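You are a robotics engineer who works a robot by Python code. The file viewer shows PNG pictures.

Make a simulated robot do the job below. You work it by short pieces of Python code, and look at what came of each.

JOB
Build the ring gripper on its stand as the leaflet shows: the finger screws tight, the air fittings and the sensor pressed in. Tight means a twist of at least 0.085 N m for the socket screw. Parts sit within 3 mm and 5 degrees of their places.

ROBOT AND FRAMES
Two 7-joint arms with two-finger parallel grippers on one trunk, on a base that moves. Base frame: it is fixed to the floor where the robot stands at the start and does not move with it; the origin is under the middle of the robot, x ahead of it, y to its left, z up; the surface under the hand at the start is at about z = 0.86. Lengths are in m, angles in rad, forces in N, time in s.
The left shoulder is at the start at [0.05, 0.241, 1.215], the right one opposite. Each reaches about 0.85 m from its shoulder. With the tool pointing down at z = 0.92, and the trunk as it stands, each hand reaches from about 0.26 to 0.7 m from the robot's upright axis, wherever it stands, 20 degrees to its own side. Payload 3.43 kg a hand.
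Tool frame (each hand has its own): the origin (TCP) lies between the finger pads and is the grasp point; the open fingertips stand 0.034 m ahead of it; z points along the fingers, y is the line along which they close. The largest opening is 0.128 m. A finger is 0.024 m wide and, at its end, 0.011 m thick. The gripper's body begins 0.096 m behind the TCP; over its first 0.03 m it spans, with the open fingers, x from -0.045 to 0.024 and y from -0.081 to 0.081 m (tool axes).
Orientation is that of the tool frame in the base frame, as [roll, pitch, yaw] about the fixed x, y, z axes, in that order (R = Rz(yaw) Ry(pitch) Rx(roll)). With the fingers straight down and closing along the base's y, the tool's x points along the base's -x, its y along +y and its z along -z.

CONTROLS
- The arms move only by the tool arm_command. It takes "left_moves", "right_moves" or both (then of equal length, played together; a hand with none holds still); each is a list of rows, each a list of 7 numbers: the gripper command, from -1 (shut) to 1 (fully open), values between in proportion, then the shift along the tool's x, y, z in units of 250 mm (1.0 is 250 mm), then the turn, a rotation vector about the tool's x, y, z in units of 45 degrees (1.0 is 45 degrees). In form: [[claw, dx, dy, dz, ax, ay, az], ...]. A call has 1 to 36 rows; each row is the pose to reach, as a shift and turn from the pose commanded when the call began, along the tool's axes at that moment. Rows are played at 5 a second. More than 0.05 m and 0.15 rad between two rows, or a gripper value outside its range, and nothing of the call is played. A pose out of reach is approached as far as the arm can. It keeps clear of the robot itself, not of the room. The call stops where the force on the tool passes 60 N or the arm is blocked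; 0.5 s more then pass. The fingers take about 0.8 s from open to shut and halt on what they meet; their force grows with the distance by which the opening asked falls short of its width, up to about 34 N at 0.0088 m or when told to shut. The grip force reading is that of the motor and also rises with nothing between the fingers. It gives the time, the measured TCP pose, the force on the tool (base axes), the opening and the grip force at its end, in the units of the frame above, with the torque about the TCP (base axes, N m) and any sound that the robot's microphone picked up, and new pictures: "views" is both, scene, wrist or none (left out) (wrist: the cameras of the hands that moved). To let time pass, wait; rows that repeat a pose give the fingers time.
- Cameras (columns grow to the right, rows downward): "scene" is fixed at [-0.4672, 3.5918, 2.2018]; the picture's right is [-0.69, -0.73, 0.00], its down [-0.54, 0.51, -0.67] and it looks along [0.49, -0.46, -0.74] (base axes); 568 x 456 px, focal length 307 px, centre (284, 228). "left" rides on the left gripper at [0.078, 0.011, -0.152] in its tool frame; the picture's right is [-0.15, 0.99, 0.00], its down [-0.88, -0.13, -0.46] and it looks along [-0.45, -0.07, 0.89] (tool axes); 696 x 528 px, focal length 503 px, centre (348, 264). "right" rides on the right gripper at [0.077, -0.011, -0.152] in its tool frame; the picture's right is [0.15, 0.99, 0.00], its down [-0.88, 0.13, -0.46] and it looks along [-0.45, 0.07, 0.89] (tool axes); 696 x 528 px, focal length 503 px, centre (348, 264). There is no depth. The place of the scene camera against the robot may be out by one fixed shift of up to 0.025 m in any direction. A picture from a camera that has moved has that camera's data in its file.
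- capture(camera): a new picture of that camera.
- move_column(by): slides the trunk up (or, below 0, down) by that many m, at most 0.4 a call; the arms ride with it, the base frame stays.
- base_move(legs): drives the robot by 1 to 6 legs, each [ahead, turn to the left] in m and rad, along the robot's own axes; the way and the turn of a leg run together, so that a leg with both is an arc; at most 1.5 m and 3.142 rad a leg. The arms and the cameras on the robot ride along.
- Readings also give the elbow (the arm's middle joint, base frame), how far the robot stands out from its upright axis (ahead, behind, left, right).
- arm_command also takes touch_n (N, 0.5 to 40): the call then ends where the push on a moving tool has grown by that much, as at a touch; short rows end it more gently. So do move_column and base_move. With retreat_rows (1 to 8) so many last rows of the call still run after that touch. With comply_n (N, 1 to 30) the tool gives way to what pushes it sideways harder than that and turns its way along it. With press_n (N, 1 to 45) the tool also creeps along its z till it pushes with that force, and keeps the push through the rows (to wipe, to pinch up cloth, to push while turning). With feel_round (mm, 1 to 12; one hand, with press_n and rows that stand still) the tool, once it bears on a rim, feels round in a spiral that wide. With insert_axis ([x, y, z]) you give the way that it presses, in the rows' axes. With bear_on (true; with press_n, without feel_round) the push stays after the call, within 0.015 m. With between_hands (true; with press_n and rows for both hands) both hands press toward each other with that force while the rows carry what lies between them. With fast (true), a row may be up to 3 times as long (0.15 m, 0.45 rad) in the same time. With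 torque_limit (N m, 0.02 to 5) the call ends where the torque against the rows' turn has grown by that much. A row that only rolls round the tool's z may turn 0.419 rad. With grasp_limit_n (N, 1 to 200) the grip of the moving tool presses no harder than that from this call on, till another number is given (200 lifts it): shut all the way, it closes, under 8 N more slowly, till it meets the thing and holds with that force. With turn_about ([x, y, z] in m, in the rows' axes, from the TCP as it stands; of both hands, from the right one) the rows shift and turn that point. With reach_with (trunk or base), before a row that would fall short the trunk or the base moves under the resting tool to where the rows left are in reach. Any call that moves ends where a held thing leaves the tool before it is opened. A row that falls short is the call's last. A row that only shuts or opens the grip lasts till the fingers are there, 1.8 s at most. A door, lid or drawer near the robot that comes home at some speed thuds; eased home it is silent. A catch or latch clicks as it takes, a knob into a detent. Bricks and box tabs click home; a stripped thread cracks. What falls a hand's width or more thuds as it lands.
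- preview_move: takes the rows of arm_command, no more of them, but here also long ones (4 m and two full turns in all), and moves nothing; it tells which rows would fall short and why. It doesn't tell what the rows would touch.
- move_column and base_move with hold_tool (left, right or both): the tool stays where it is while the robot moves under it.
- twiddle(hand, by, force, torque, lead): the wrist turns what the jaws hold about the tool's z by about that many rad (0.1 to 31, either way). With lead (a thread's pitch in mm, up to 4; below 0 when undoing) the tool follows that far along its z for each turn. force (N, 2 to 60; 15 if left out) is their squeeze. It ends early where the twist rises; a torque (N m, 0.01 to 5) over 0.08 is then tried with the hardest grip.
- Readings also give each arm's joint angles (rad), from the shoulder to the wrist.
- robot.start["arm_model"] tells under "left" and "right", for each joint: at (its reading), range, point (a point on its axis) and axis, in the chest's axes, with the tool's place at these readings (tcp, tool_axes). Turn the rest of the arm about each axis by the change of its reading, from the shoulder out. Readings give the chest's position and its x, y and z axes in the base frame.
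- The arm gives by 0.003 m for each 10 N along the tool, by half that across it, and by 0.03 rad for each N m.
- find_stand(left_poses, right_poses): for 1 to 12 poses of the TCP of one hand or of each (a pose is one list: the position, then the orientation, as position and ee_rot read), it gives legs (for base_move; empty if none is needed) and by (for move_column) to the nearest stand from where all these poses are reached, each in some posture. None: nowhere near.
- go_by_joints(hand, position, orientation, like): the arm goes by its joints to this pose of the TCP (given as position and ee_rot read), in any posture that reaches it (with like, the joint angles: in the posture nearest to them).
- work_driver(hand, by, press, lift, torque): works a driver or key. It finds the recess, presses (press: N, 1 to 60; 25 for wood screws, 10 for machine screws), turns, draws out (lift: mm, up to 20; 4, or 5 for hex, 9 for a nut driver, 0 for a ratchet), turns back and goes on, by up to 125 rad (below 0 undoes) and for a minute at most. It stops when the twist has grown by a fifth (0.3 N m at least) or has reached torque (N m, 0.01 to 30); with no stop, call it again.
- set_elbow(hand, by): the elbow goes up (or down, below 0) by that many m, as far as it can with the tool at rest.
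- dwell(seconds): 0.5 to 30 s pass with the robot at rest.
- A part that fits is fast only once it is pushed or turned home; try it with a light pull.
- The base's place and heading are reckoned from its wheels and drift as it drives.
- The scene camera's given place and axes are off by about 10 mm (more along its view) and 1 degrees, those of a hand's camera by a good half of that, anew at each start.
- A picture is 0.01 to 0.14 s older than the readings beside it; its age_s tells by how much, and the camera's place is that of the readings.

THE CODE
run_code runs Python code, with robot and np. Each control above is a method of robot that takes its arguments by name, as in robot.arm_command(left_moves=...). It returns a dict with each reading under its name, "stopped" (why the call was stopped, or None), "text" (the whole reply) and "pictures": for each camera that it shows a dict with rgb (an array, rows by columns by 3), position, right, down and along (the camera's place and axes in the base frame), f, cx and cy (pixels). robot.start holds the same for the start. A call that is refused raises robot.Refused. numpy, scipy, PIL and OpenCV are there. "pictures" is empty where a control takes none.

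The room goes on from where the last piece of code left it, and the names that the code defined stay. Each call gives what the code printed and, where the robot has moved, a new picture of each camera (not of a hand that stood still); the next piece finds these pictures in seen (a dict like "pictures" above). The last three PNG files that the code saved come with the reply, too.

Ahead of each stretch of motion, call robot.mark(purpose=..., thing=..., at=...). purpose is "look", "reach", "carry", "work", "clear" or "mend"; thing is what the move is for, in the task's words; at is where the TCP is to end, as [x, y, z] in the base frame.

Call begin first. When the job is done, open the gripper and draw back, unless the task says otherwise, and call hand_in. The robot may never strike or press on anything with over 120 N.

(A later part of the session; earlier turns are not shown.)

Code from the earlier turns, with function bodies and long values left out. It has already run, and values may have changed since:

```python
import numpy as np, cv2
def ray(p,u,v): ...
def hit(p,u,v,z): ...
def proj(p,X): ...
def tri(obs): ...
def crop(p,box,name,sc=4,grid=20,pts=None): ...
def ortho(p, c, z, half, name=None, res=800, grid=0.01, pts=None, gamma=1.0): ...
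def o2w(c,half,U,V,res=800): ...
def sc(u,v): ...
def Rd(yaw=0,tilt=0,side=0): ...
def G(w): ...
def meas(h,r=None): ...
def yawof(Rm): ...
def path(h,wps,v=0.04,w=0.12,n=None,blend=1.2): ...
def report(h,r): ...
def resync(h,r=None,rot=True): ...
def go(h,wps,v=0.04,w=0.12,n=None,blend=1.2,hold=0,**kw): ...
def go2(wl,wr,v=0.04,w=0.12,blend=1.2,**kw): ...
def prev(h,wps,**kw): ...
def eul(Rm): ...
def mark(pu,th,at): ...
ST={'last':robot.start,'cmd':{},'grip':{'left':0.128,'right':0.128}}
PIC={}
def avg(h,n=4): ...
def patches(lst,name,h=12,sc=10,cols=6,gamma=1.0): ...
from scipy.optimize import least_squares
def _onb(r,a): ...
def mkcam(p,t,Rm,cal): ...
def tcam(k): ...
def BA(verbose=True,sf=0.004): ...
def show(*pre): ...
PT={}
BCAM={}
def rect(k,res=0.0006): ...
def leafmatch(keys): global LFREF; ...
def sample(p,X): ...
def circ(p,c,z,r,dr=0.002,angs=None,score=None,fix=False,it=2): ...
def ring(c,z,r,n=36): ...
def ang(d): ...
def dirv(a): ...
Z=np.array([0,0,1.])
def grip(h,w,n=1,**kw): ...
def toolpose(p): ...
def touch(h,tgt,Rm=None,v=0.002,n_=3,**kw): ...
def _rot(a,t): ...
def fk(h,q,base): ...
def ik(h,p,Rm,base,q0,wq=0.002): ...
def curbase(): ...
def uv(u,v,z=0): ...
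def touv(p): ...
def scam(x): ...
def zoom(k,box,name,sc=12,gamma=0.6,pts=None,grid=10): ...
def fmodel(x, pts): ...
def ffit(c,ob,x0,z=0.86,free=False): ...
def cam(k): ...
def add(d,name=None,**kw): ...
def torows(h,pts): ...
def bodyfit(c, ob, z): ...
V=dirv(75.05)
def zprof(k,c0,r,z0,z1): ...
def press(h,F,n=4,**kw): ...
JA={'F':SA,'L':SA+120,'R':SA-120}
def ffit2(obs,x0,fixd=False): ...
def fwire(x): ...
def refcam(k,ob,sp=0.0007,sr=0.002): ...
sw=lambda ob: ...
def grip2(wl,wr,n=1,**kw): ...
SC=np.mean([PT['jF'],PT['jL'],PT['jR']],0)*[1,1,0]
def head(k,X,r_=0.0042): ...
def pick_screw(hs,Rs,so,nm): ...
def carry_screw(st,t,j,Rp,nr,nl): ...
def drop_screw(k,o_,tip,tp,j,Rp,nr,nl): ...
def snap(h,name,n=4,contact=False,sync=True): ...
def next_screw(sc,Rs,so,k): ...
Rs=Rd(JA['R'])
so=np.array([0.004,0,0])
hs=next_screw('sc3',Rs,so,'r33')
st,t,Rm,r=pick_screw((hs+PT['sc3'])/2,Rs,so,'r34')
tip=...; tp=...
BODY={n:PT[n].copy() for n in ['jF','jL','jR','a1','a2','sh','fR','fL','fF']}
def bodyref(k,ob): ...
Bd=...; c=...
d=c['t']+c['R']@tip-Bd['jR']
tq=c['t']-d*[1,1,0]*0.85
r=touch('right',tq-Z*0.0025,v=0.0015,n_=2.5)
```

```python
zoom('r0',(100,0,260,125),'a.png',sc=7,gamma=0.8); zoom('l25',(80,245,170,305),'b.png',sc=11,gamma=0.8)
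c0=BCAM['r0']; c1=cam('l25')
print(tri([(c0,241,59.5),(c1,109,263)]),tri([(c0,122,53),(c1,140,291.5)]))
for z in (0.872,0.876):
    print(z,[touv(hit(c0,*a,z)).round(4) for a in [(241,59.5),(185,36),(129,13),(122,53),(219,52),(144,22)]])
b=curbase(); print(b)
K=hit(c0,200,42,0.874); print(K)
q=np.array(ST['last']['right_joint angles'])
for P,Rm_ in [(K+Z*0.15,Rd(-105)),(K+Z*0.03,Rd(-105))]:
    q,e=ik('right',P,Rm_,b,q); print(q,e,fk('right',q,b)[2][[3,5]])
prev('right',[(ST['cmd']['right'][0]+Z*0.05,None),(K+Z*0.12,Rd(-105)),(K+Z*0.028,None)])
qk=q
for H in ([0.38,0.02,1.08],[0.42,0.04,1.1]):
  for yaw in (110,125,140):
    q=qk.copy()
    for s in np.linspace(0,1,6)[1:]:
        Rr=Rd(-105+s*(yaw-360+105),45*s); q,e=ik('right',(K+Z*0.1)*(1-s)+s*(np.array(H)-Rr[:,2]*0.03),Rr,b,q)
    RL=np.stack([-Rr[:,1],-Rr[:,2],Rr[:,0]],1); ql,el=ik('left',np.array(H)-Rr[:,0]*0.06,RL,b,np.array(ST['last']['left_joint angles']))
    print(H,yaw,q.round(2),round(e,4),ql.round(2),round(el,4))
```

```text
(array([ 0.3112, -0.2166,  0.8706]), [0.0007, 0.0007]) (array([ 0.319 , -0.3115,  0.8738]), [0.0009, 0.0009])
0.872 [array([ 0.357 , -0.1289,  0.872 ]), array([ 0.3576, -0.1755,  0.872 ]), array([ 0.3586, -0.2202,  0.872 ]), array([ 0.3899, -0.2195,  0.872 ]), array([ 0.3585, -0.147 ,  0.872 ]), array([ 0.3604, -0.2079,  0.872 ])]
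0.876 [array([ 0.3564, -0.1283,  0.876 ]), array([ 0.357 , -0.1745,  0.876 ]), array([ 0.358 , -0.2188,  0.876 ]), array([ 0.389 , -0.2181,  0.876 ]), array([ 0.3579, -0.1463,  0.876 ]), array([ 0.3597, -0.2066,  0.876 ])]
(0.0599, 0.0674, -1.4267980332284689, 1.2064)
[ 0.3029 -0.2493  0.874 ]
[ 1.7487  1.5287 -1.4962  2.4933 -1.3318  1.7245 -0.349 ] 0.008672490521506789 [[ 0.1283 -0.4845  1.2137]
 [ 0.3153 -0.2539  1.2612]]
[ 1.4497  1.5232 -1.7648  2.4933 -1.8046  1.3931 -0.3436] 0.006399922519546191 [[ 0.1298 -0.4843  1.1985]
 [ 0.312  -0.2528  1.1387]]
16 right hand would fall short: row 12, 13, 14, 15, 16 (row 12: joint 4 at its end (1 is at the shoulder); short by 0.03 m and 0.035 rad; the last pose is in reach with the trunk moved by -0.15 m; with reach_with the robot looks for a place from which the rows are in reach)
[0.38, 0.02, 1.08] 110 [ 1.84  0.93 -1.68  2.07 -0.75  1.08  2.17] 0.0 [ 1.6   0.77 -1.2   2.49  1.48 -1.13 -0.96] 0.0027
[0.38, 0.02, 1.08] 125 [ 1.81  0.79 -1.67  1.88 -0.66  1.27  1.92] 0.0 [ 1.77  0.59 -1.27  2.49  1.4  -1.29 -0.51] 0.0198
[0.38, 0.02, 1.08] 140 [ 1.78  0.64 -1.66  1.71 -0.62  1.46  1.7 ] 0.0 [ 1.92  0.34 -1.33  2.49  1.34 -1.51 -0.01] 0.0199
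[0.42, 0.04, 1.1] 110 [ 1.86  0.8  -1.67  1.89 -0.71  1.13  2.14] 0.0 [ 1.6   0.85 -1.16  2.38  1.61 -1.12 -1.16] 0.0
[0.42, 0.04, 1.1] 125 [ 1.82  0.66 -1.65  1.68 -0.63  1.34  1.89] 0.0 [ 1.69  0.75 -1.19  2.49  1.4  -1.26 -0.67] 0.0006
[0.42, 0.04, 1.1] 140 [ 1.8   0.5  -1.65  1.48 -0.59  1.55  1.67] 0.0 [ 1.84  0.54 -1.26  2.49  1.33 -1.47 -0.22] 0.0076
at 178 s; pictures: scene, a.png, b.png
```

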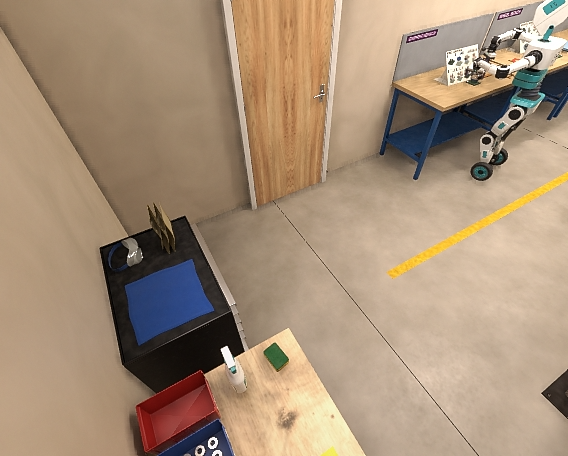

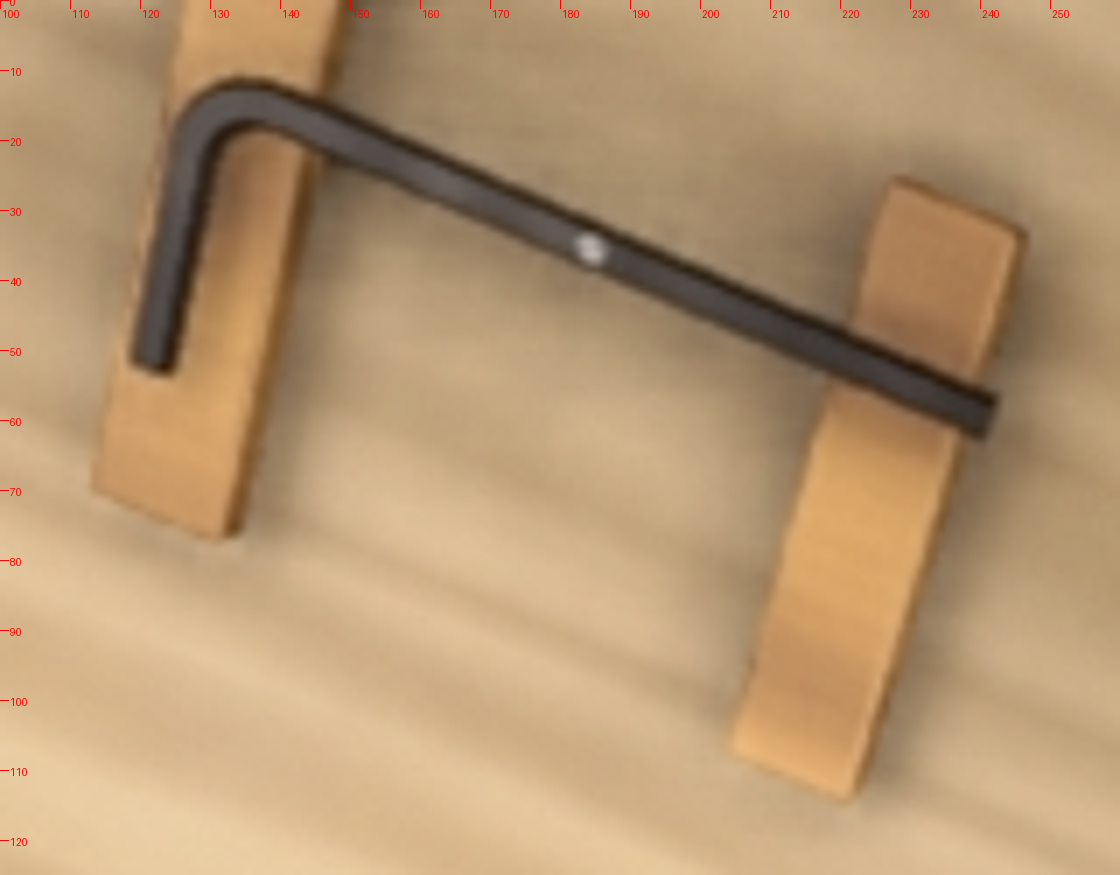

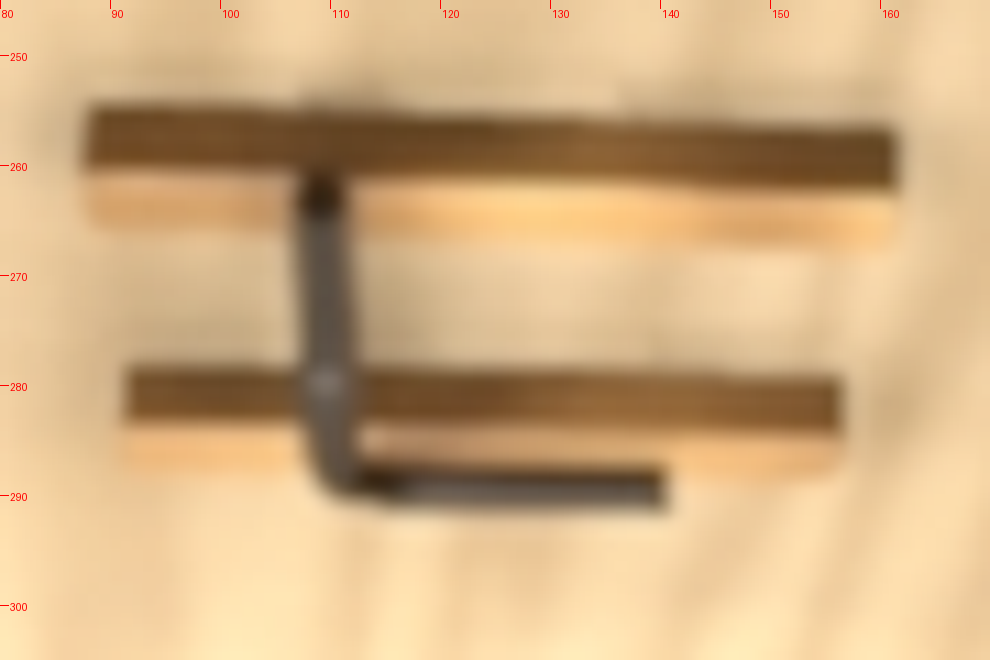

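```python
TK=28; Rk=Rd(-104,TK); tipc=uv(0.3575,-0.163,0.8672); gk=tipc-Rk[:,2]*0.034; pre=gk-Rk[:,2]*0.04
t=ST['cmd']['right'][0]
wps=[(t+Z*0.048,None,None,0.018),(uv(0.40,0.02,1.04),Rd(-115,16),0.024),(pre,Rk,0.024,0.028)]
r=prev('right',wps+[(gk,None)])
if 'every row' in r['text']:
    mark('clear','screw',t+Z*0.05); grip('right',0.02)
    mark('reach','hex key',gk)
    r=go('right',wps,v=0.04)
    snap('right','r37'); snap('left','l44'); zoom('l44',(280,230,480,370),'a.png',sc=6,gamma=0.8)
```

```text
18 every row is in reach
right t 179.2 pos [0.481  0.0963 0.9993] yaw -134.8 z [-0.003 -0.001 -1.   ] F [-0.2, 0.0, 0.2] T [0.01, 0.01, 0.0] w 0.0194 gf 0.0 stop None
   q [1.67, 0.108, -1.597, 1.543, -1.468, 1.56, 0.618] cmd-meas [ 0.8 -0.2 -0.1] chest [0.06, 0.0675, 1.2064]
    ["right joints allow a turn about the tool's z of: [2.443, -3.491]"]
right t 182.8 pos [ 0.3108 -0.2151  0.9338] yaw -104.1 z [-0.116 -0.453 -0.884] F [0.3, -0.3, 0.4] T [-0.02, 0.0, 0.03] w 0.0224 gf 0.1 stop None
   q [1.703, 0.831, -1.991, 2.424, -1.637, 1.765, 0.244] cmd-meas [ 1.  -0.9 -1.3] chest [0.06, 0.0675, 1.2065]
    ["right joints allow a turn about the tool's z of: [2.793, -3.142]"]
   r37 est [ 0.3111 -0.2156  0.9331] est-cmd [-0.7  0.4  0.6] [1.1 1.8 0. ] est-meas [ 0.3 -0.5 -0.7]
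   l44 est [0.4871 0.2687 0.985 ] est-cmd [-0.   0.1 -0.1] [ 0.2 -0.1 -0.7] est-meas [-0.5 -0.1  0.1]
at 183 s; pictures: scene, right, a.png
```

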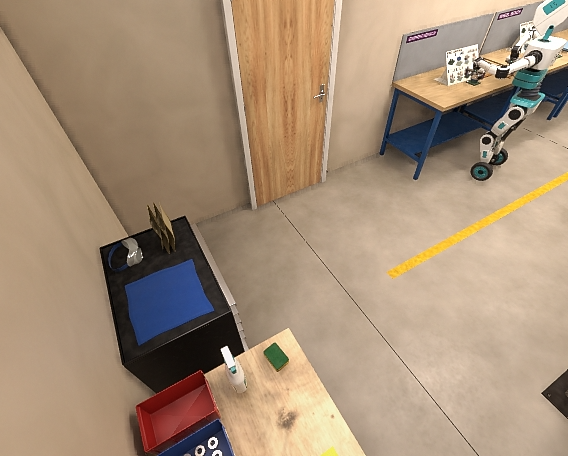

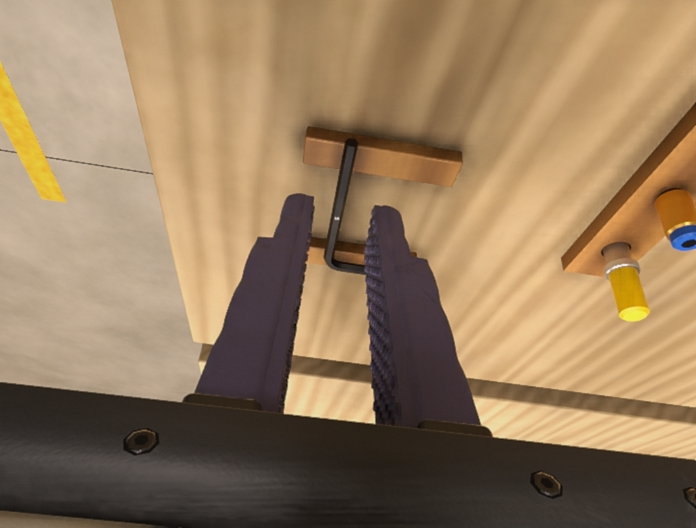

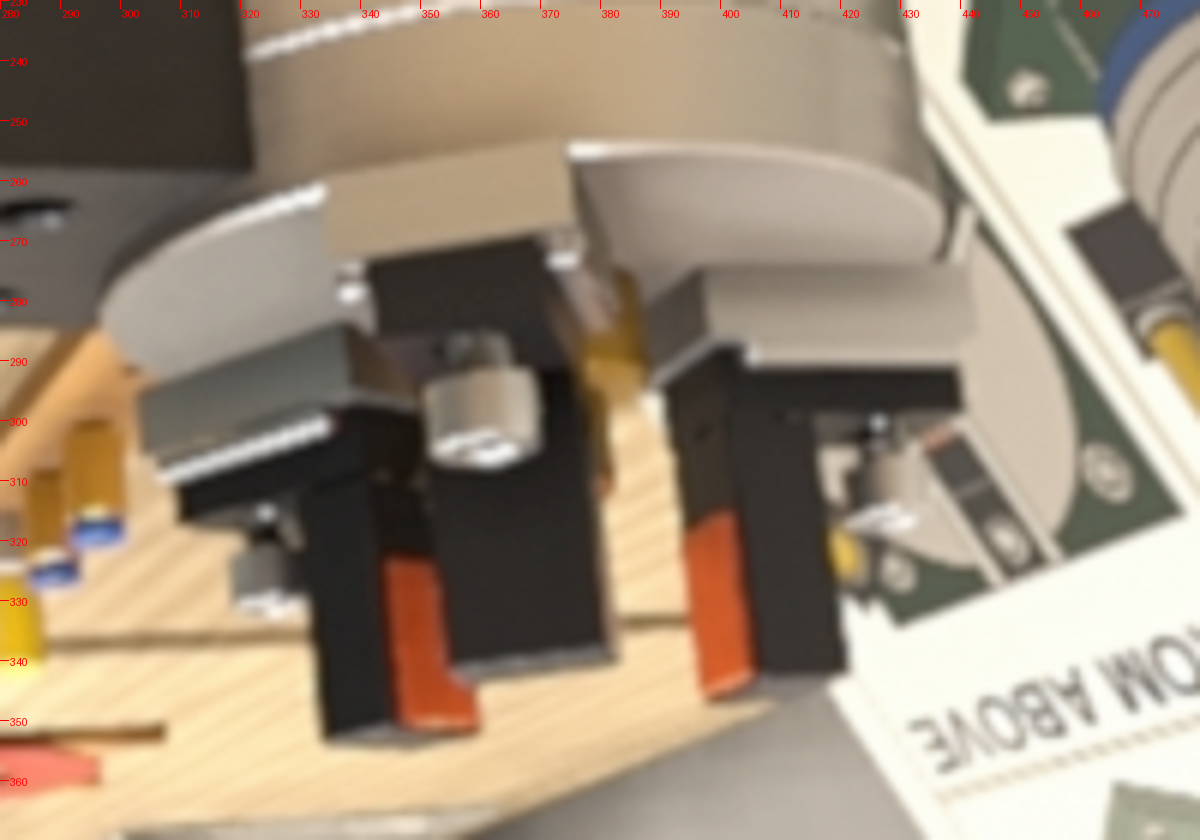

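```python
c=cam('r37')
zoom('r37',(290,115,400,285),'a.png',sc=7,gamma=0.7)
print('tip',touv(hit(c,351.5,144.5,0.8685)),'dot',touv(hit(c,337,218.5,0.871)),'near bend',touv(hit(c,329.7,255,0.8685)),'short',touv(hit(c,355,269.5,0.8685)))
print('rest far edge top',touv(hit(c,303.5,162,0.866)),'near bottom',touv(hit(c,307.5,126,0.86)),touv(hit(c,462.5,152,0.86)))
print(tri([(c,337,218.5),(c0,184.5,35.5)]),tri([(c,351.5,144.5),(c0,241.3,59.7)]))
```

```text
tip [ 0.3566 -0.1304  0.8685] dot [ 0.3567 -0.1772  0.871 ] near bend [ 0.3569 -0.2124  0.8685] short [ 0.373  -0.223   0.8685]
rest far edge top [ 0.3369 -0.1474  0.866 ] near bottom [ 0.3368 -0.1316  0.86  ] [ 0.4066 -0.1319  0.86  ]
(array([ 0.2996, -0.2619,  0.8723]), [0.0004, 0.0004]) (array([ 0.3116, -0.2165,  0.8705]), [0.0004, 0.0004])
at 183 s; pictures: a.png
```

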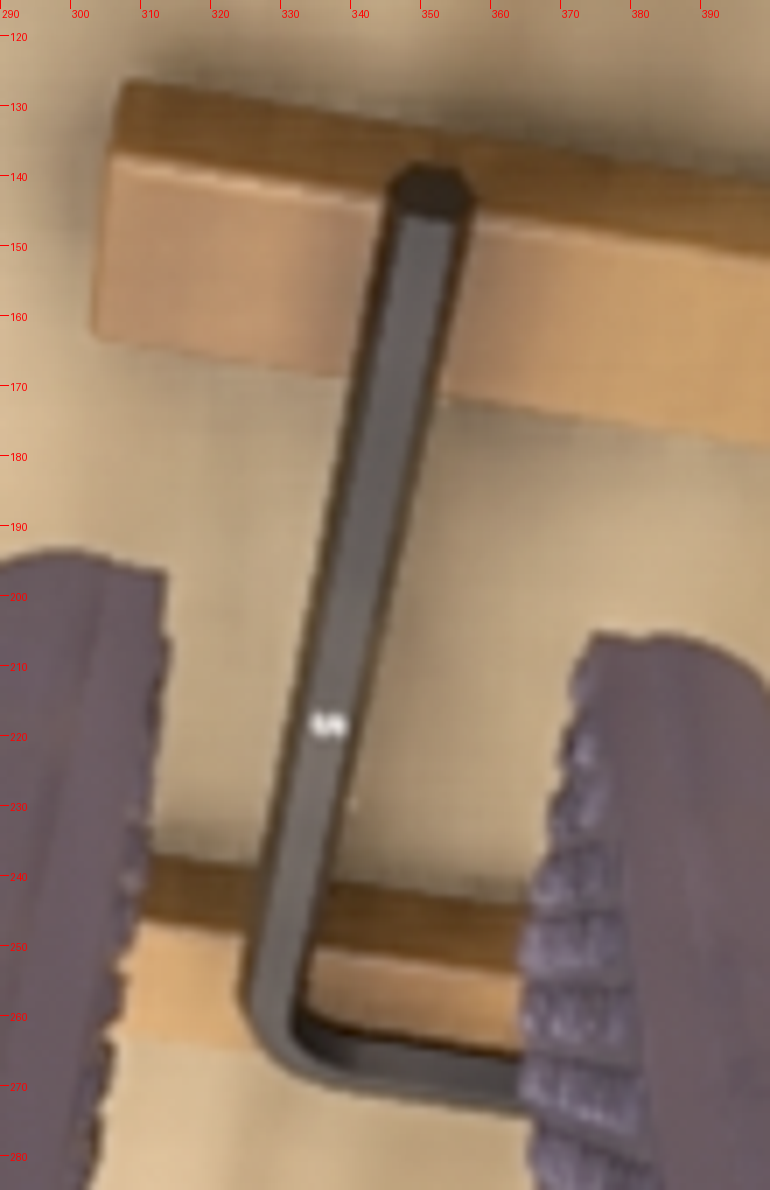

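```python
Rk=Rd(-104.8,TK); tipc=uv(0.3567,-0.164,0.8664); gk=tipc-Rk[:,2]*0.034
r=go('right',[(gk-Rk[:,2]*0.006,Rk,0.016)],v=0.014)
r=touch('right',gk,v=0.002,n_=3)
snap('right','r38')
r=grip('right',0,2,grasp_limit_n=200); snap('right','r39',sync=False)
KEYPOSE=toolpose(PIC['r39'])
if 0.002<r['right_gripper_width']<0.007:
    mark('carry','hex key',[0.45,0.01,1.1])
    t=ST['cmd']['right'][0]
    r=go('right',[(t+Z*0.02+V*0.005,None)],v=0.007); snap('right','r40')
    zoom('r39',(280,130,420,330),'a.png',sc=5,gamma=0.7); zoom('r40',(280,130,420,330),'b.png',sc=5,gamma=0.7)
```

```text
right t 184.1 pos [ 0.3072 -0.2322  0.9026] yaw -104.6 z [-0.125 -0.454 -0.882] F [-0.8, -0.3, 0.8] T [0.01, -0.02, 0.02] w 0.0167 gf 0.0 stop None
   q [1.648, 0.869, -2.082, 2.41, -1.768, 1.71, 0.227] cmd-meas [-0.1 -0.1 -0.9] chest [0.0608, 0.0676, 1.2075]
    ["right joints allow a turn about the tool's z of: [2.793, -3.142]"]
right t 185.3 pos [ 0.3068 -0.2336  0.8968] yaw -104.5 z [-0.121 -0.453 -0.883] F [0.6, 0.3, 0.5] T [0.03, 0.05, 0.02] w 0.0167 gf 0.0 stop None
   q [1.639, 0.878, -2.094, 2.407, -1.789, 1.703, 0.222] cmd-meas [-0.4 -1.4 -0.4] chest [0.0608, 0.0677, 1.2075]
    ["right joints allow a turn about the tool's z of: [2.793, -3.142]"]
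   r38 est [ 0.3064 -0.2345  0.8964] est-cmd [ 0.   0.6 -0.1] [0.6 3.  3.5] est-meas [-0.4 -0.9 -0.4]
right t 186.2 pos [ 0.307  -0.2336  0.8967] yaw -105.0 z [-0.125 -0.452 -0.883] F [0.2, -0.7, -0.3] T [0.01, -0.02, 0.02] w 0.0042 gf 34.5 stop None
   q [1.637, 0.878, -2.093, 2.403, -1.785, 1.703, 0.225] cmd-meas [-0.6 -0.9 -0.3] chest [0.0608, 0.0677, 1.2075]
    ["right joints allow a turn about the tool's z of: [2.793, -3.142]"]
   r39 est [ 0.3066 -0.2337  0.8964] est-cmd [0.1 0.8 0. ] [ 0.1  2.6 -3.3] est-meas [-0.4 -0.1 -0.3]
right t 187.8 pos [ 0.3083 -0.2293  0.9167] yaw -105.0 z [-0.125 -0.452 -0.883] F [-0.4, -0.6, -0.4] T [0.02, 0.02, -0.01] w 0.0042 gf 33.7 stop None
   q [1.679, 0.88, -2.047, 2.423, -1.714, 1.737, 0.223] cmd-meas [-0.6 -0.3 -0.3] chest [0.0608, 0.0677, 1.2075]
    ["right joints allow a turn about the tool's z of: [2.793, -3.142]"]
   r40 est [ 0.3083 -0.2296  0.9164] est-cmd [0.6 0.  0. ] [-0.1  3.2 -3. ] est-meas [-0.  -0.3 -0.3]
at 188 s; pictures: scene, right, a.png, b.png
```

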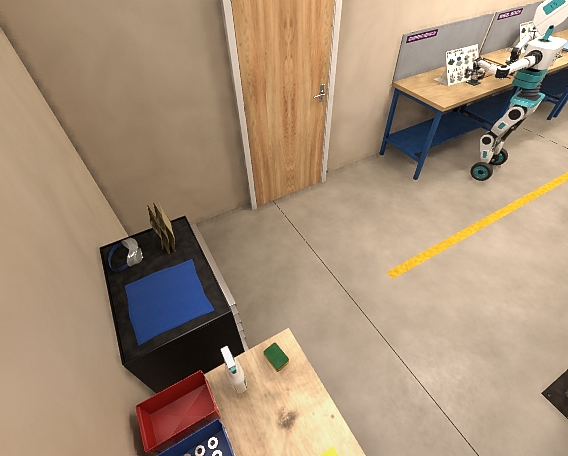

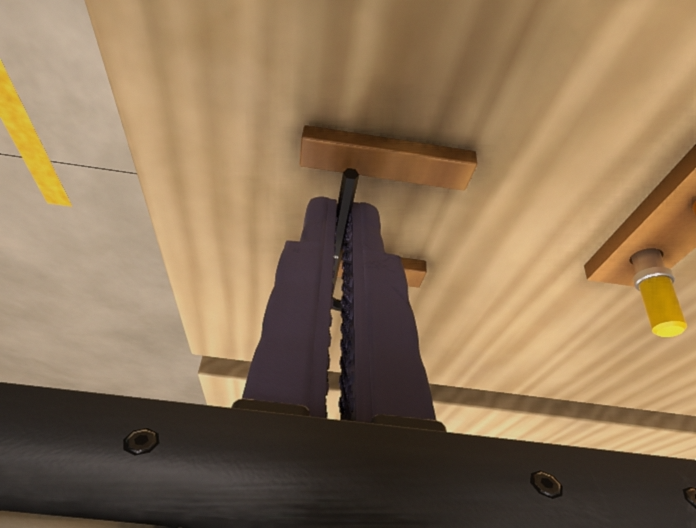

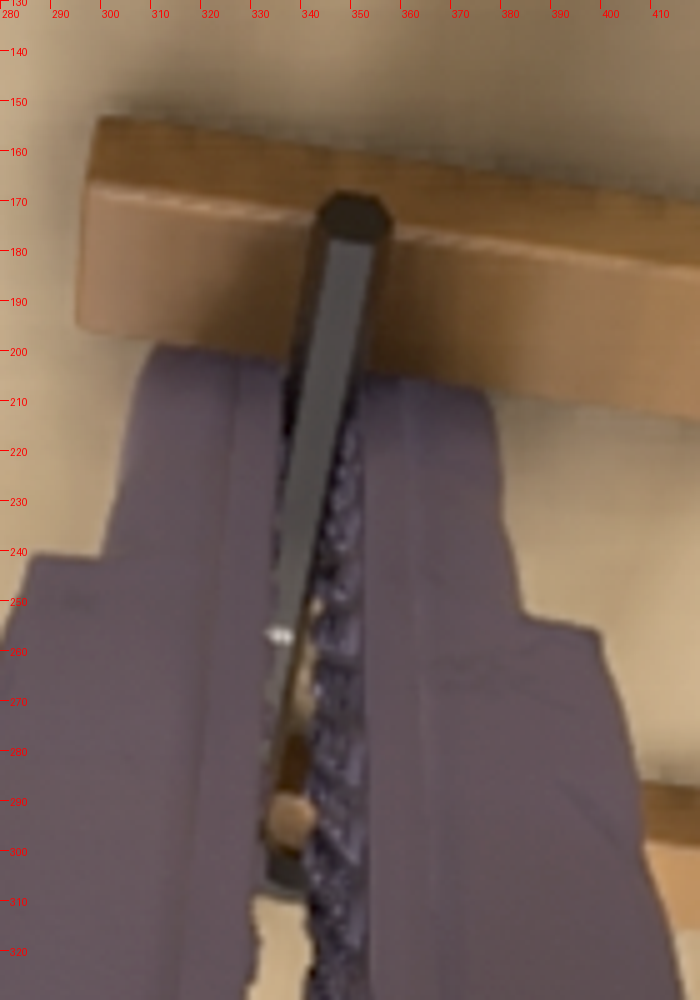

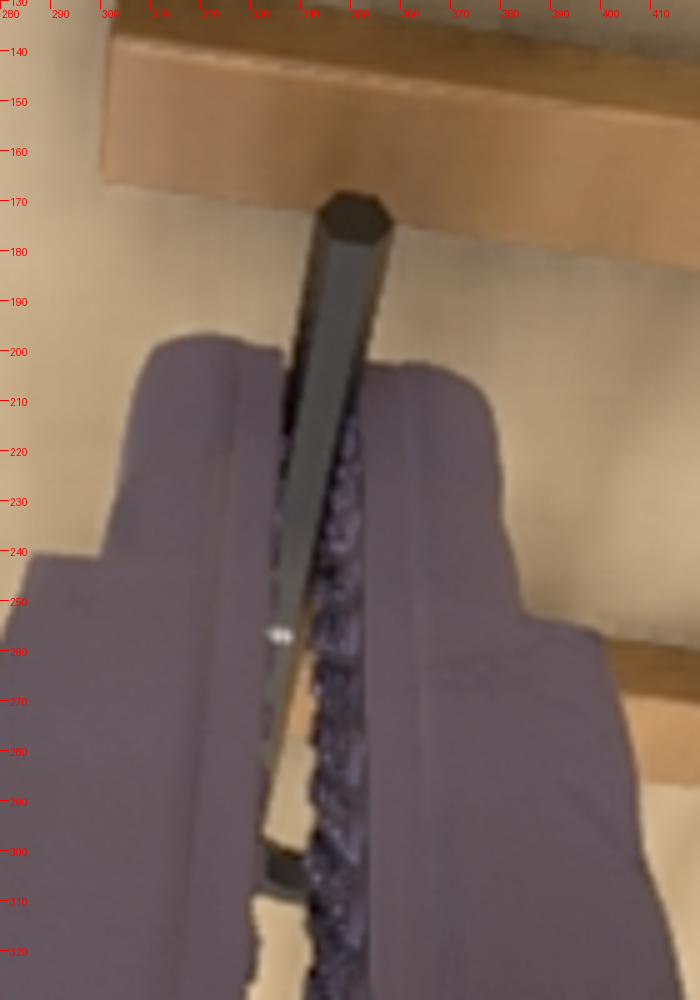

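```python
tK,RK=KEYPOSE; c=cam('r39'); tipw=hit(c,351,173.3,0.8687); ktip=RK.T@(tipw-tK); kd=RK.T@dirv(yawof(RK)+180); kd[1]=0; kd/=np.linalg.norm(kd); print(ktip,kd,touv(tipw),touv(hit(c,338,304.5,0.8687)))
ktip[1]=0; KL=0.0885
xl=np.array([0,-1.,0]); RLR=np.stack([xl,np.cross(kd,xl),kd],1); tLR=ktip-kd*KL   # left tool in right tool frame
RH=Rd(-255,55); tH=np.array([0.45,0.01,1.09])-RH[:,2]*0.034
RL=RH@RLR; tL=tH+RH@tLR; preL=tL-RL[:,2]*0.05; print(tH,tL,RL)
tr=ST['cmd']['right'][0]; tl,Rl_=ST['cmd']['left']
wr=[(tr+[0.03,0.02,0.06],Rd(-112,28)),([0.46,-0.13,1.06],Rd(-185,25)),(tH,RH)]
wl=[(tl+[-0.01,0.0,0.06],None,0.1),(preL,RL,0.03)]
a=prev('right',wr); b_=prev('left',wl+[(tL,None)])
n=max(len(path('right',wr,0.035,0.12)),len(path('left',wl,0.035,0.12))); print(n)
pl=path('left',wl,0.035,0.12,n); pr=path('right',wr,0.035,0.12,n)
r=robot.preview_move(left_moves=torows('left',pl+[(tL,RL,0.03)]),right_moves=torows('right',pr+[pr[-1]])); print(r['text'])
if 'every row' in r['text']:
    mark('carry','hex key',tH)
    r=go2(wl,wr,v=0.035)
    snap('left','l45'); snap('right','r41')
```

```text
[0.0283 0.0001 0.0163] [ 0.8826  0.     -0.4701] [ 0.3564 -0.1294  0.8687] [ 0.3624 -0.2213  0.8687]
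[ 0.4572 -0.0169  1.1095] [0.4375 0.0565 1.1171] [[ 0.9659  0.1173  0.2307]
 [ 0.2588 -0.438  -0.8609]
 [ 0.      0.8913 -0.4534]]
26 every row is in reach
19 every row is in reach
26
every row is in reach
left t 193.5 pos [0.4259 0.099  1.1389] yaw -165.0 z [ 0.233 -0.859 -0.457] F [0.4, -1.0, 0.9] T [-0.02, -0.03, 0.02] w 0.0318 gf 0.0 stop None
   q [1.264, 1.121, -1.063, 2.403, 1.682, -0.728, -1.604] cmd-meas [0.1 0.6 0.9] chest [0.0608, 0.0676, 1.207]
    ["left joints allow a turn about the tool's z of: [1.396, -4.538]", "right joints allow a turn about the tool's z of: [1.571, -5.236]"]
right t 193.5 pos [ 0.4562 -0.0167  1.1089] yaw 104.8 z [-0.206  0.793 -0.573] F [-0.7, -0.2, -0.7] T [0.0, -0.01, -0.03] w 0.0042 gf 33.7 stop None
   q [1.909, 0.923, -1.885, 1.833, -0.476, 1.04, 1.85] cmd-meas [ 1.  -0.2  0.6] chest [0.0608, 0.0676, 1.207]
    ["left joints allow a turn about the tool's z of: [1.396, -4.538]", "right joints allow a turn about the tool's z of: [1.571, -5.236]"]
   l45 est [0.4258 0.099  1.1399] est-cmd [-0.2 -0.6  0.1] [2.2 0.9 0.2] est-meas [-0.1  0.   1. ]
   r41 est [ 0.4568 -0.0169  1.1091] est-cmd [-0.5 -0.  -0.4] [ 1.6 -3.2 -2. ] est-meas [ 0.6 -0.2  0.2]
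at 193 s; pictures: scene, right, left
```

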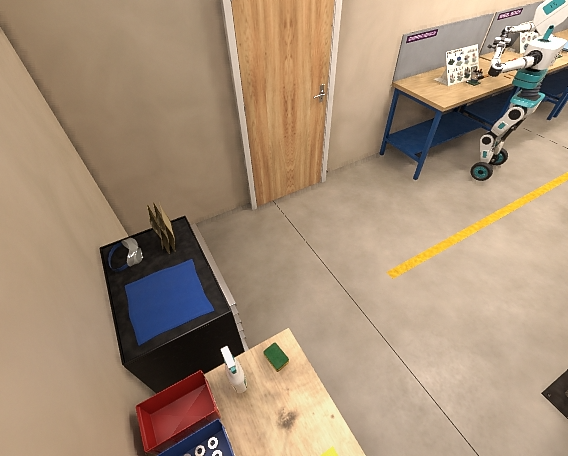

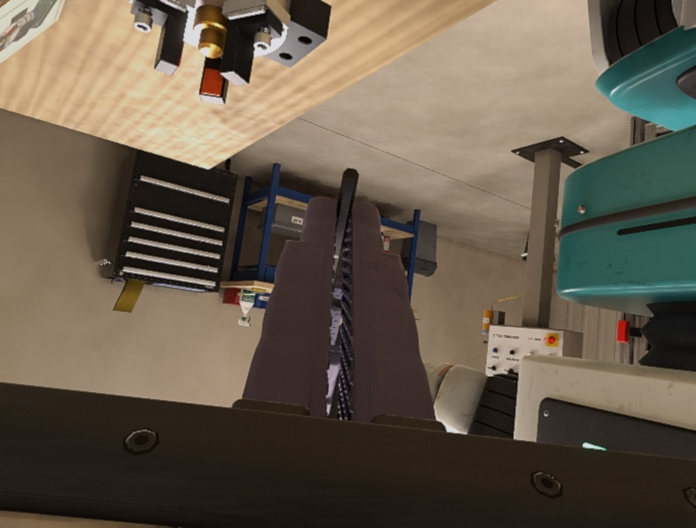

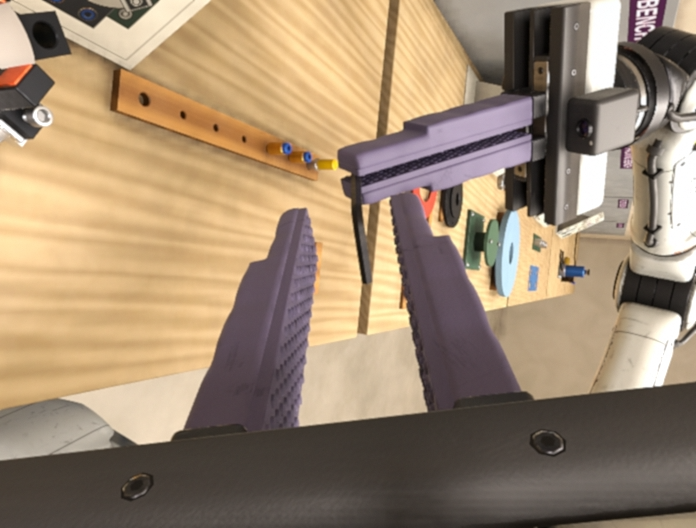

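```python
tr,Rr=toolpose(PIC['r41']); kp=np.array([tr+Rr@(ktip-kd*s) for s in (0,0.05,0.07,0.092)]+[tr+Rr@(ktip-kd*0.092+[0,s,0]) for s in (0.016,0.032)])
uvp=proj(cam('l45'),kp); print(uvp)
zoom('l45',(320,150,410,300),'a.png',sc=6,pts=uvp)
assert np.linalg.norm(uvp[-1]-[367,282])<6
tL=tr+Rr@tLR; RL=Rr@RLR
mark('reach','hex key',tL)
r=go('left',[(tL,RL,0.022)],v=0.012)
snap('left','l46'); snap('right','r42')
t,Rm=toolpose(PIC['l46'])
zoom('l46',(310,160,420,380),'b.png',sc=5,pts=proj(cam('l46'),np.array([t+Rm@np.array(a) for a in [(0,0,0.04),(0,0,0.02),(0,0,-0.0035),(-0.016,0,-0.0035),(-0.032,0,-0.0035)]])))
```

```text
[[350.7108 159.3757]
 [350.8547 186.0552]
 [350.9275 199.5499]
 [351.0214 216.9634]
 [356.1785 250.2096]
 [361.014  281.3816]]
Traceback (most recent call last):
  File "code72", line 5, in <module>
    assert np.linalg.norm(uvp[-1]-[367,282])<6
           ^^^^^^^^^^^^^^^^^^^^^^^^^^^^^^^^^^^
AssertionError
at 193 s; pictures: a.png
```

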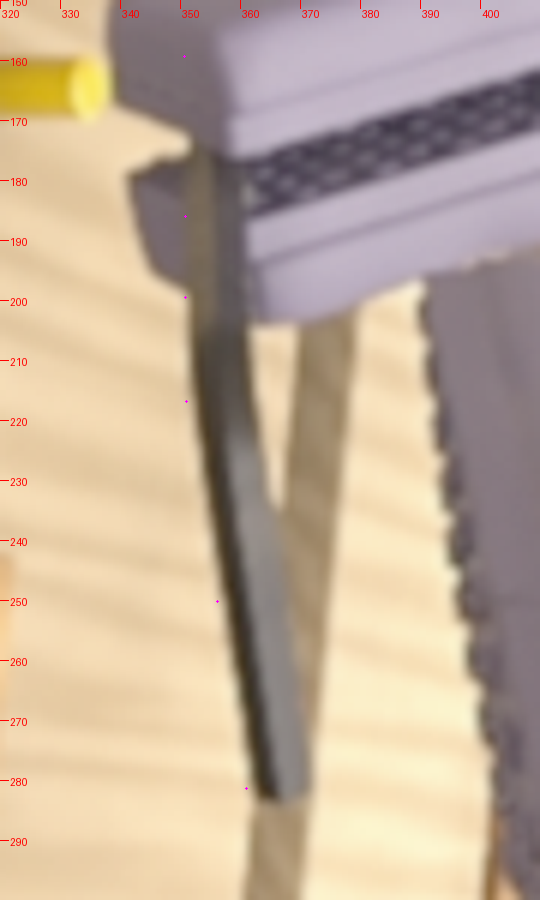

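```python
tipw=hit(cam('r39'),351,173.3,0.8705); ktip=RK.T@(tipw-tK); ktip[1]=0; print(ktip,touv(tipw),touv(hit(cam('r39'),338,304.5,0.8705)))
KL=0.087; tLR=ktip-kd*KL
kp=np.array([tr+Rr@(ktip-kd*s) for s in (0.05,0.07)]+[tr+Rr@(ktip-kd*0.0905+[0,s,0]) for s in (0.016,0.032)])
uvp=proj(cam('l45'),kp); print(uvp)
obs=np.interp(uvp[:,1],[180,200,250,282],[356,356.5,362.6,367.3]); dy=(obs-uvp[:,0])*np.array([0.25,0.233,0.222,0.23])/503; print(dy)
RL=Rr@RLR; tL=tr+Rr@tLR+RL[:,1]*dy.mean()
mark('reach','hex key',tL)
r=go('left',[(tL,RL,0.02)],v=0.012)
snap('left','l46'); snap('right','r42')
t,Rm=toolpose(PIC['l46'])
zoom('l46',(310,160,420,380),'b.png',sc=5,pts=proj(cam('l46'),np.array([t+Rm@np.array(a) for a in [(0,0,0.04),(0,0,0.02),(0,0,-0.0035),(-0.016,0,-0.0035),(-0.032,0,-0.0035)]])))
```

```text
[0.029  0.     0.0139] [ 0.3563 -0.1277  0.8705] [ 0.3622 -0.2182  0.8705]
[[354.3583 184.448 ]
 [354.6938 197.7386]
 [360.0581 246.5471]
 [364.7159 277.4577]]
[0.0009 0.0008 0.0009 0.0009]
left t 195.2 pos [0.4383 0.0533 1.1166] yaw -165.6 z [ 0.229 -0.861 -0.455] F [0.2, 0.0, -0.4] T [0.02, 0.01, -0.04] w 0.0217 gf 0.1 stop None
   q [1.267, 0.934, -1.175, 2.347, 1.422, -0.709, -1.438] cmd-meas [-0.  -0.7  1. ] chest [0.0609, 0.0676, 1.2074]
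    ["left joints allow a turn about the tool's z of: [1.571, -4.538]"]
   l46 est [0.4386 0.0528 1.1174] est-cmd [ 0.3  0.2 -0.3] [ 0.1  0.9 -1.3] est-meas [ 0.3 -0.5  0.8]
   r42 est [ 0.4567 -0.017   1.1087] est-cmd [-0.  -0.1 -0.3] [ 1.3 -2.7 -0.3] est-meas [ 0.1 -0.3 -0.3]
at 195 s; pictures: scene, left, b.png
```

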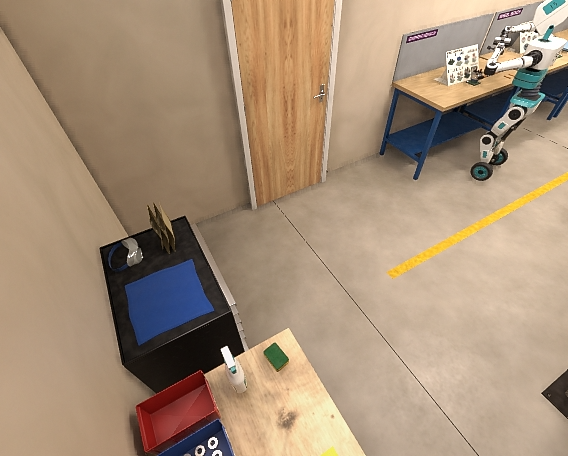

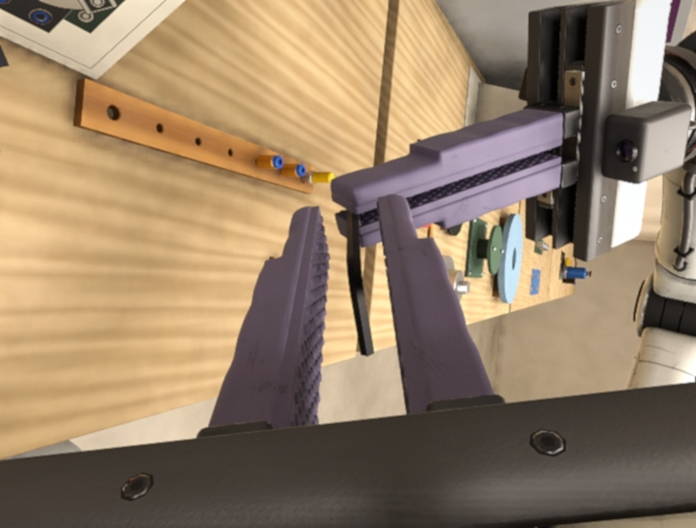

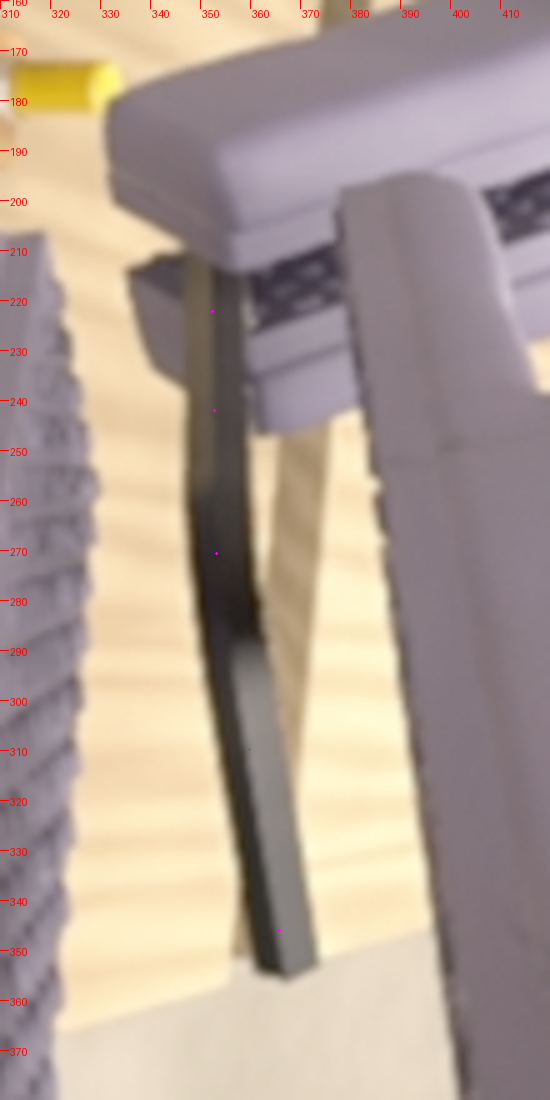

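```python
r=grip('left',0,2,grasp_limit_n=200); snap('left','l47',sync=False); snap('right','r43',sync=False)
HAND=(toolpose(PIC['l47']),toolpose(PIC['r43']))
assert 0.002<r['left_gripper_width']<0.007
mark('clear','hex key',SC+dirv(-100)*0.15+Z*0.995)
r=grip('right',0.03); snap('right','r44'); snap('left','l48')
zoom('r44',(280,130,420,330),'a.png',sc=5,gamma=0.7)
tr,Rr=ST['cmd']['right']; tl,Rl_=ST['cmd']['left']
OBSR=(SC+dirv(-100)*0.15+Z*0.995,Rd(-280,45)); RW=Rd(-74.7)
tw=BODY['hL']+Z*(0.087+0.014)
wr=[(tr-Rr[:,2]*0.04,None,0.05,0.02),(OBSR[0]-V*0.02+Z*0.04,Rd(-272,48),0.09,0.02),(*OBSR,0.11,0.015)]
wl=[(tl-Rl_[:,2]*0.02,None,None,0.008),(tw+Z*0.04,RW),(tw,None,None,0.014)]
n=max(len(path('right',wr,0.035,0.12)),len(path('left',wl,0.035,0.12)))
r=robot.preview_move(left_moves=torows('left',path('left',wl,0.035,0.12,n)),right_moves=torows('right',path('right',wr,0.035,0.12,n))); print(n,r['text'])
print('lowest tip',np.array([(p+q[:,2]*0.087) for p,q,g in path('left',wl,0.035,0.12,n)]).round(3)[-8:])
if 'every row' in r['text']:
    mark('carry','hex key',tw)
    r=go2(wl,wr,v=0.035)
    snap('left','l49'); snap('right','r45')
```

```text
left t 196.4 pos [0.4382 0.0537 1.1172] yaw -165.3 z [ 0.23  -0.863 -0.45 ] F [-0.7, -0.1, 1.2] T [-0.01, -0.04, 0.01] w 0.0045 gf 33.9 stop None
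   q [1.267, 0.935, -1.173, 2.351, 1.424, -0.707, -1.436] cmd-meas [ 0.4 -0.9  0.2] chest [0.0608, 0.0677, 1.2074]
    ["left joints allow a turn about the tool's z of: [1.571, -4.538]"]
   l47 est [0.4384 0.0529 1.1172] est-cmd [-0.2  0.1 -0.2] [-2.1  0.4  0.2] est-meas [ 0.2 -0.8 -0. ]
   r43 est [ 0.4567 -0.0169  1.1086] est-cmd [-0.   0.  -0.1] [ 1.1 -2.4 -0.7] est-meas [ 0.2 -0.3 -0.4]
right t 197.4 pos [ 0.4565 -0.0168  1.1091] yaw 104.9 z [-0.209  0.792 -0.574] F [-0.1, 0.7, -0.2] T [0.01, -0.03, -0.01] w 0.0293 gf 0.0 stop None
   q [1.908, 0.92, -1.885, 1.829, -0.475, 1.045, 1.85] cmd-meas [ 0.2 -0.2 -0.4] chest [0.0608, 0.0677, 1.2074]
    ["right joints allow a turn about the tool's z of: [1.571, -5.236]"]
   r44 est [ 0.4567 -0.017   1.1087] est-cmd [-0.  -0.1 -0. ] [-0.3 -0.2 -0.6] est-meas [ 0.2 -0.2 -0.4]
   l48 est [0.4383 0.0529 1.117 ] est-cmd [-0.3  0.1 -0.3] [-0.1  1.  -0.5] est-meas [ 0.2 -0.8  0. ]
24 every row is in reach
lowest tip [[0.505 0.137 1.031]
 [0.504 0.148 1.029]
 [0.503 0.157 1.027]
 [0.502 0.163 1.021]
 [0.502 0.165 1.011]
 [0.502 0.165 0.998]
 [0.502 0.165 0.99 ]
 [0.502 0.165 0.987]]
left t 202.5 pos [0.5023 0.1657 1.0748] yaw -74.6 z [ 0.005  0.001 -1.   ] F [0.3, 0.2, -0.9] T [0.02, 0.01, 0.02] w 0.0045 gf 33.8 stop None
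   q [1.744, 0.532, -1.461, 1.749, 1.749, -1.737, -0.038] cmd-meas [-0.3 -0.8 -0.6] chest [0.0617, 0.0684, 1.2078]
    ["left joints allow a turn about the tool's z of: [2.967, -3.142]", "right joints allow a turn about the tool's z of: [1.222, -5.585]"]
right t 202.5 pos [ 0.4866 -0.0217  0.9969] yaw 80.1 z [ 0.121  0.695 -0.709] F [-0.5, -0.1, 0.4] T [0.0, -0.02, 0.0] w 0.1085 gf 0.1 stop None
   q [1.981, 0.888, -2.222, 2.03, -0.888, 0.501, 2.332] cmd-meas [-0.1  0.2 -1.9] chest [0.0617, 0.0684, 1.2078]
    ["left joints allow a turn about the tool's z of: [2.967, -3.142]", "right joints allow a turn about the tool's z of: [1.222, -5.585]"]
   l49 est [0.502 0.165 1.074] est-cmd [-0.   0.  -0.2] [ 0.2 -3.7  0.6] est-meas [-0.3 -0.7 -0.8]
   r45 est [ 0.4869 -0.0219  0.996 ] est-cmd [ 0.3 -0.4  1. ] [-1.5  0.9  2. ] est-meas [ 0.3 -0.2 -0.9]
at 203 s; pictures: scene, right, left, a.png
```

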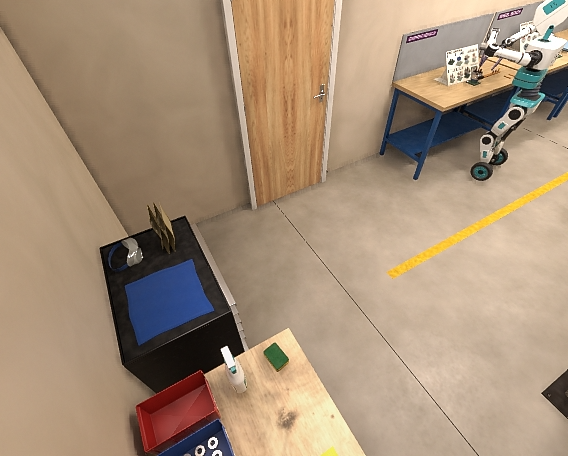

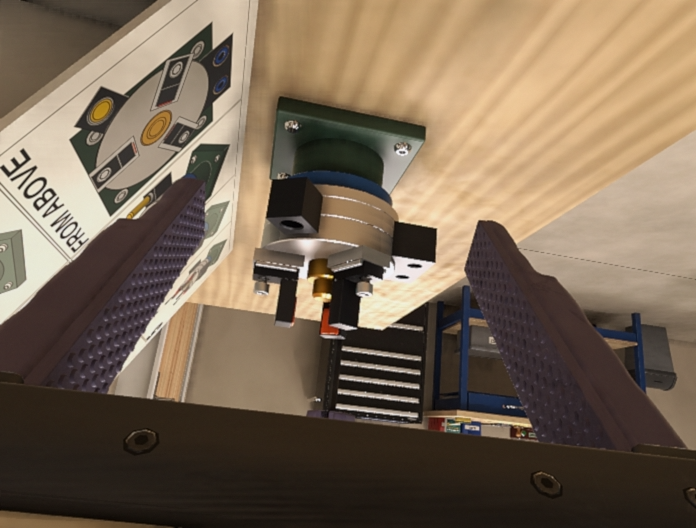

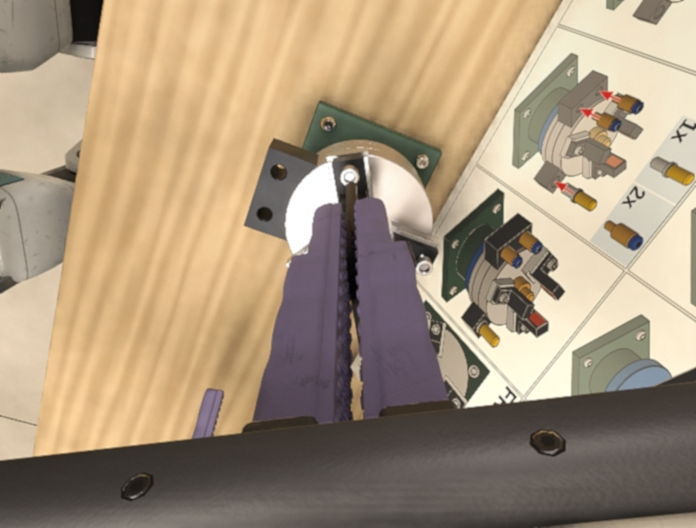

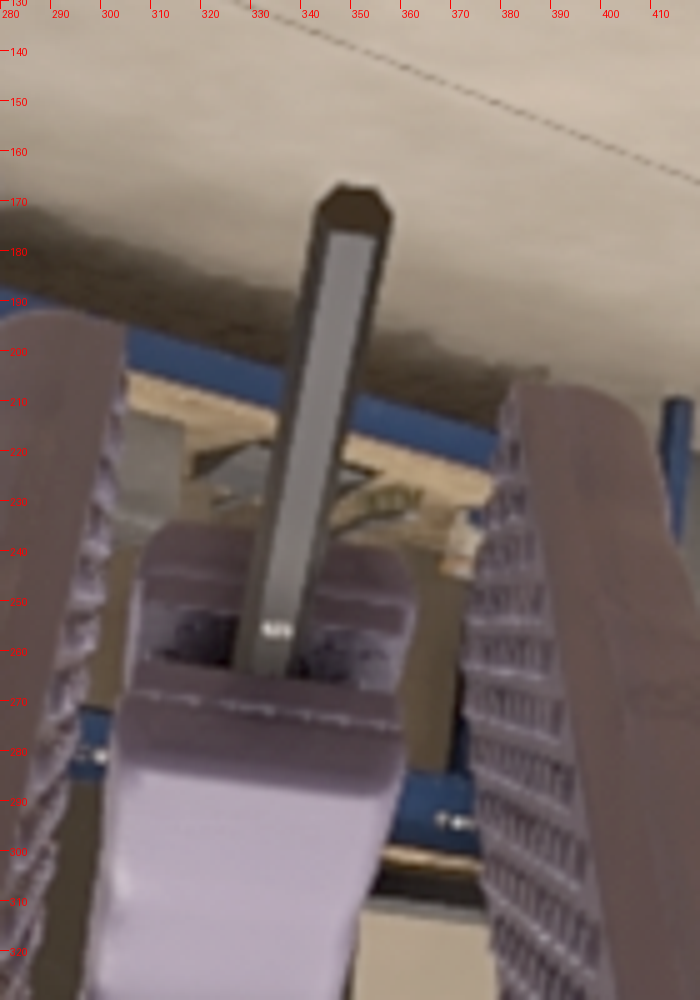

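```python
tl,Rl_=toolpose(PIC['l48']); tr,Rr=toolpose(PIC['r44']); kt=Rl_.T@(tr+Rr@ktip-tl); print('tip in left by poses',kt,Rl_.T@Rr@kd)
KT=np.array([0,0,0.087])
t,Rm=toolpose(PIC['l49']); c=cam('l49')
hL=circ(c,BODY['hL'],0.9732,0.0047,0.0016,score=(0,-0.5,-1),it=3,angs=range(-10,220,5)); print(hL,t+Rm@KT)
zoom('l49',(320,150,385,215),'a.png',sc=13,gamma=0.7,pts=proj(c,np.r_[ring(t+Rm@KT,(t+Rm@KT)[2],0.0027,12),ring(hL[0],0.9732,hL[1],16)]))
t,Rm=toolpose(PIC['l48']);zoom('l48',(320,150,385,215),'b.png',sc=13,gamma=0.7,pts=proj(cam('l48'),t+Rm@KT))
```

```text
tip in left by poses [-0.0001 -0.0005  0.0873] [0.0014 0.0009 1.    ]
(array([0.5012, 0.1651]), 0.0049, 6e-05) [0.5024 0.165  0.987 ]
at 203 s; pictures: a.png, b.png
```

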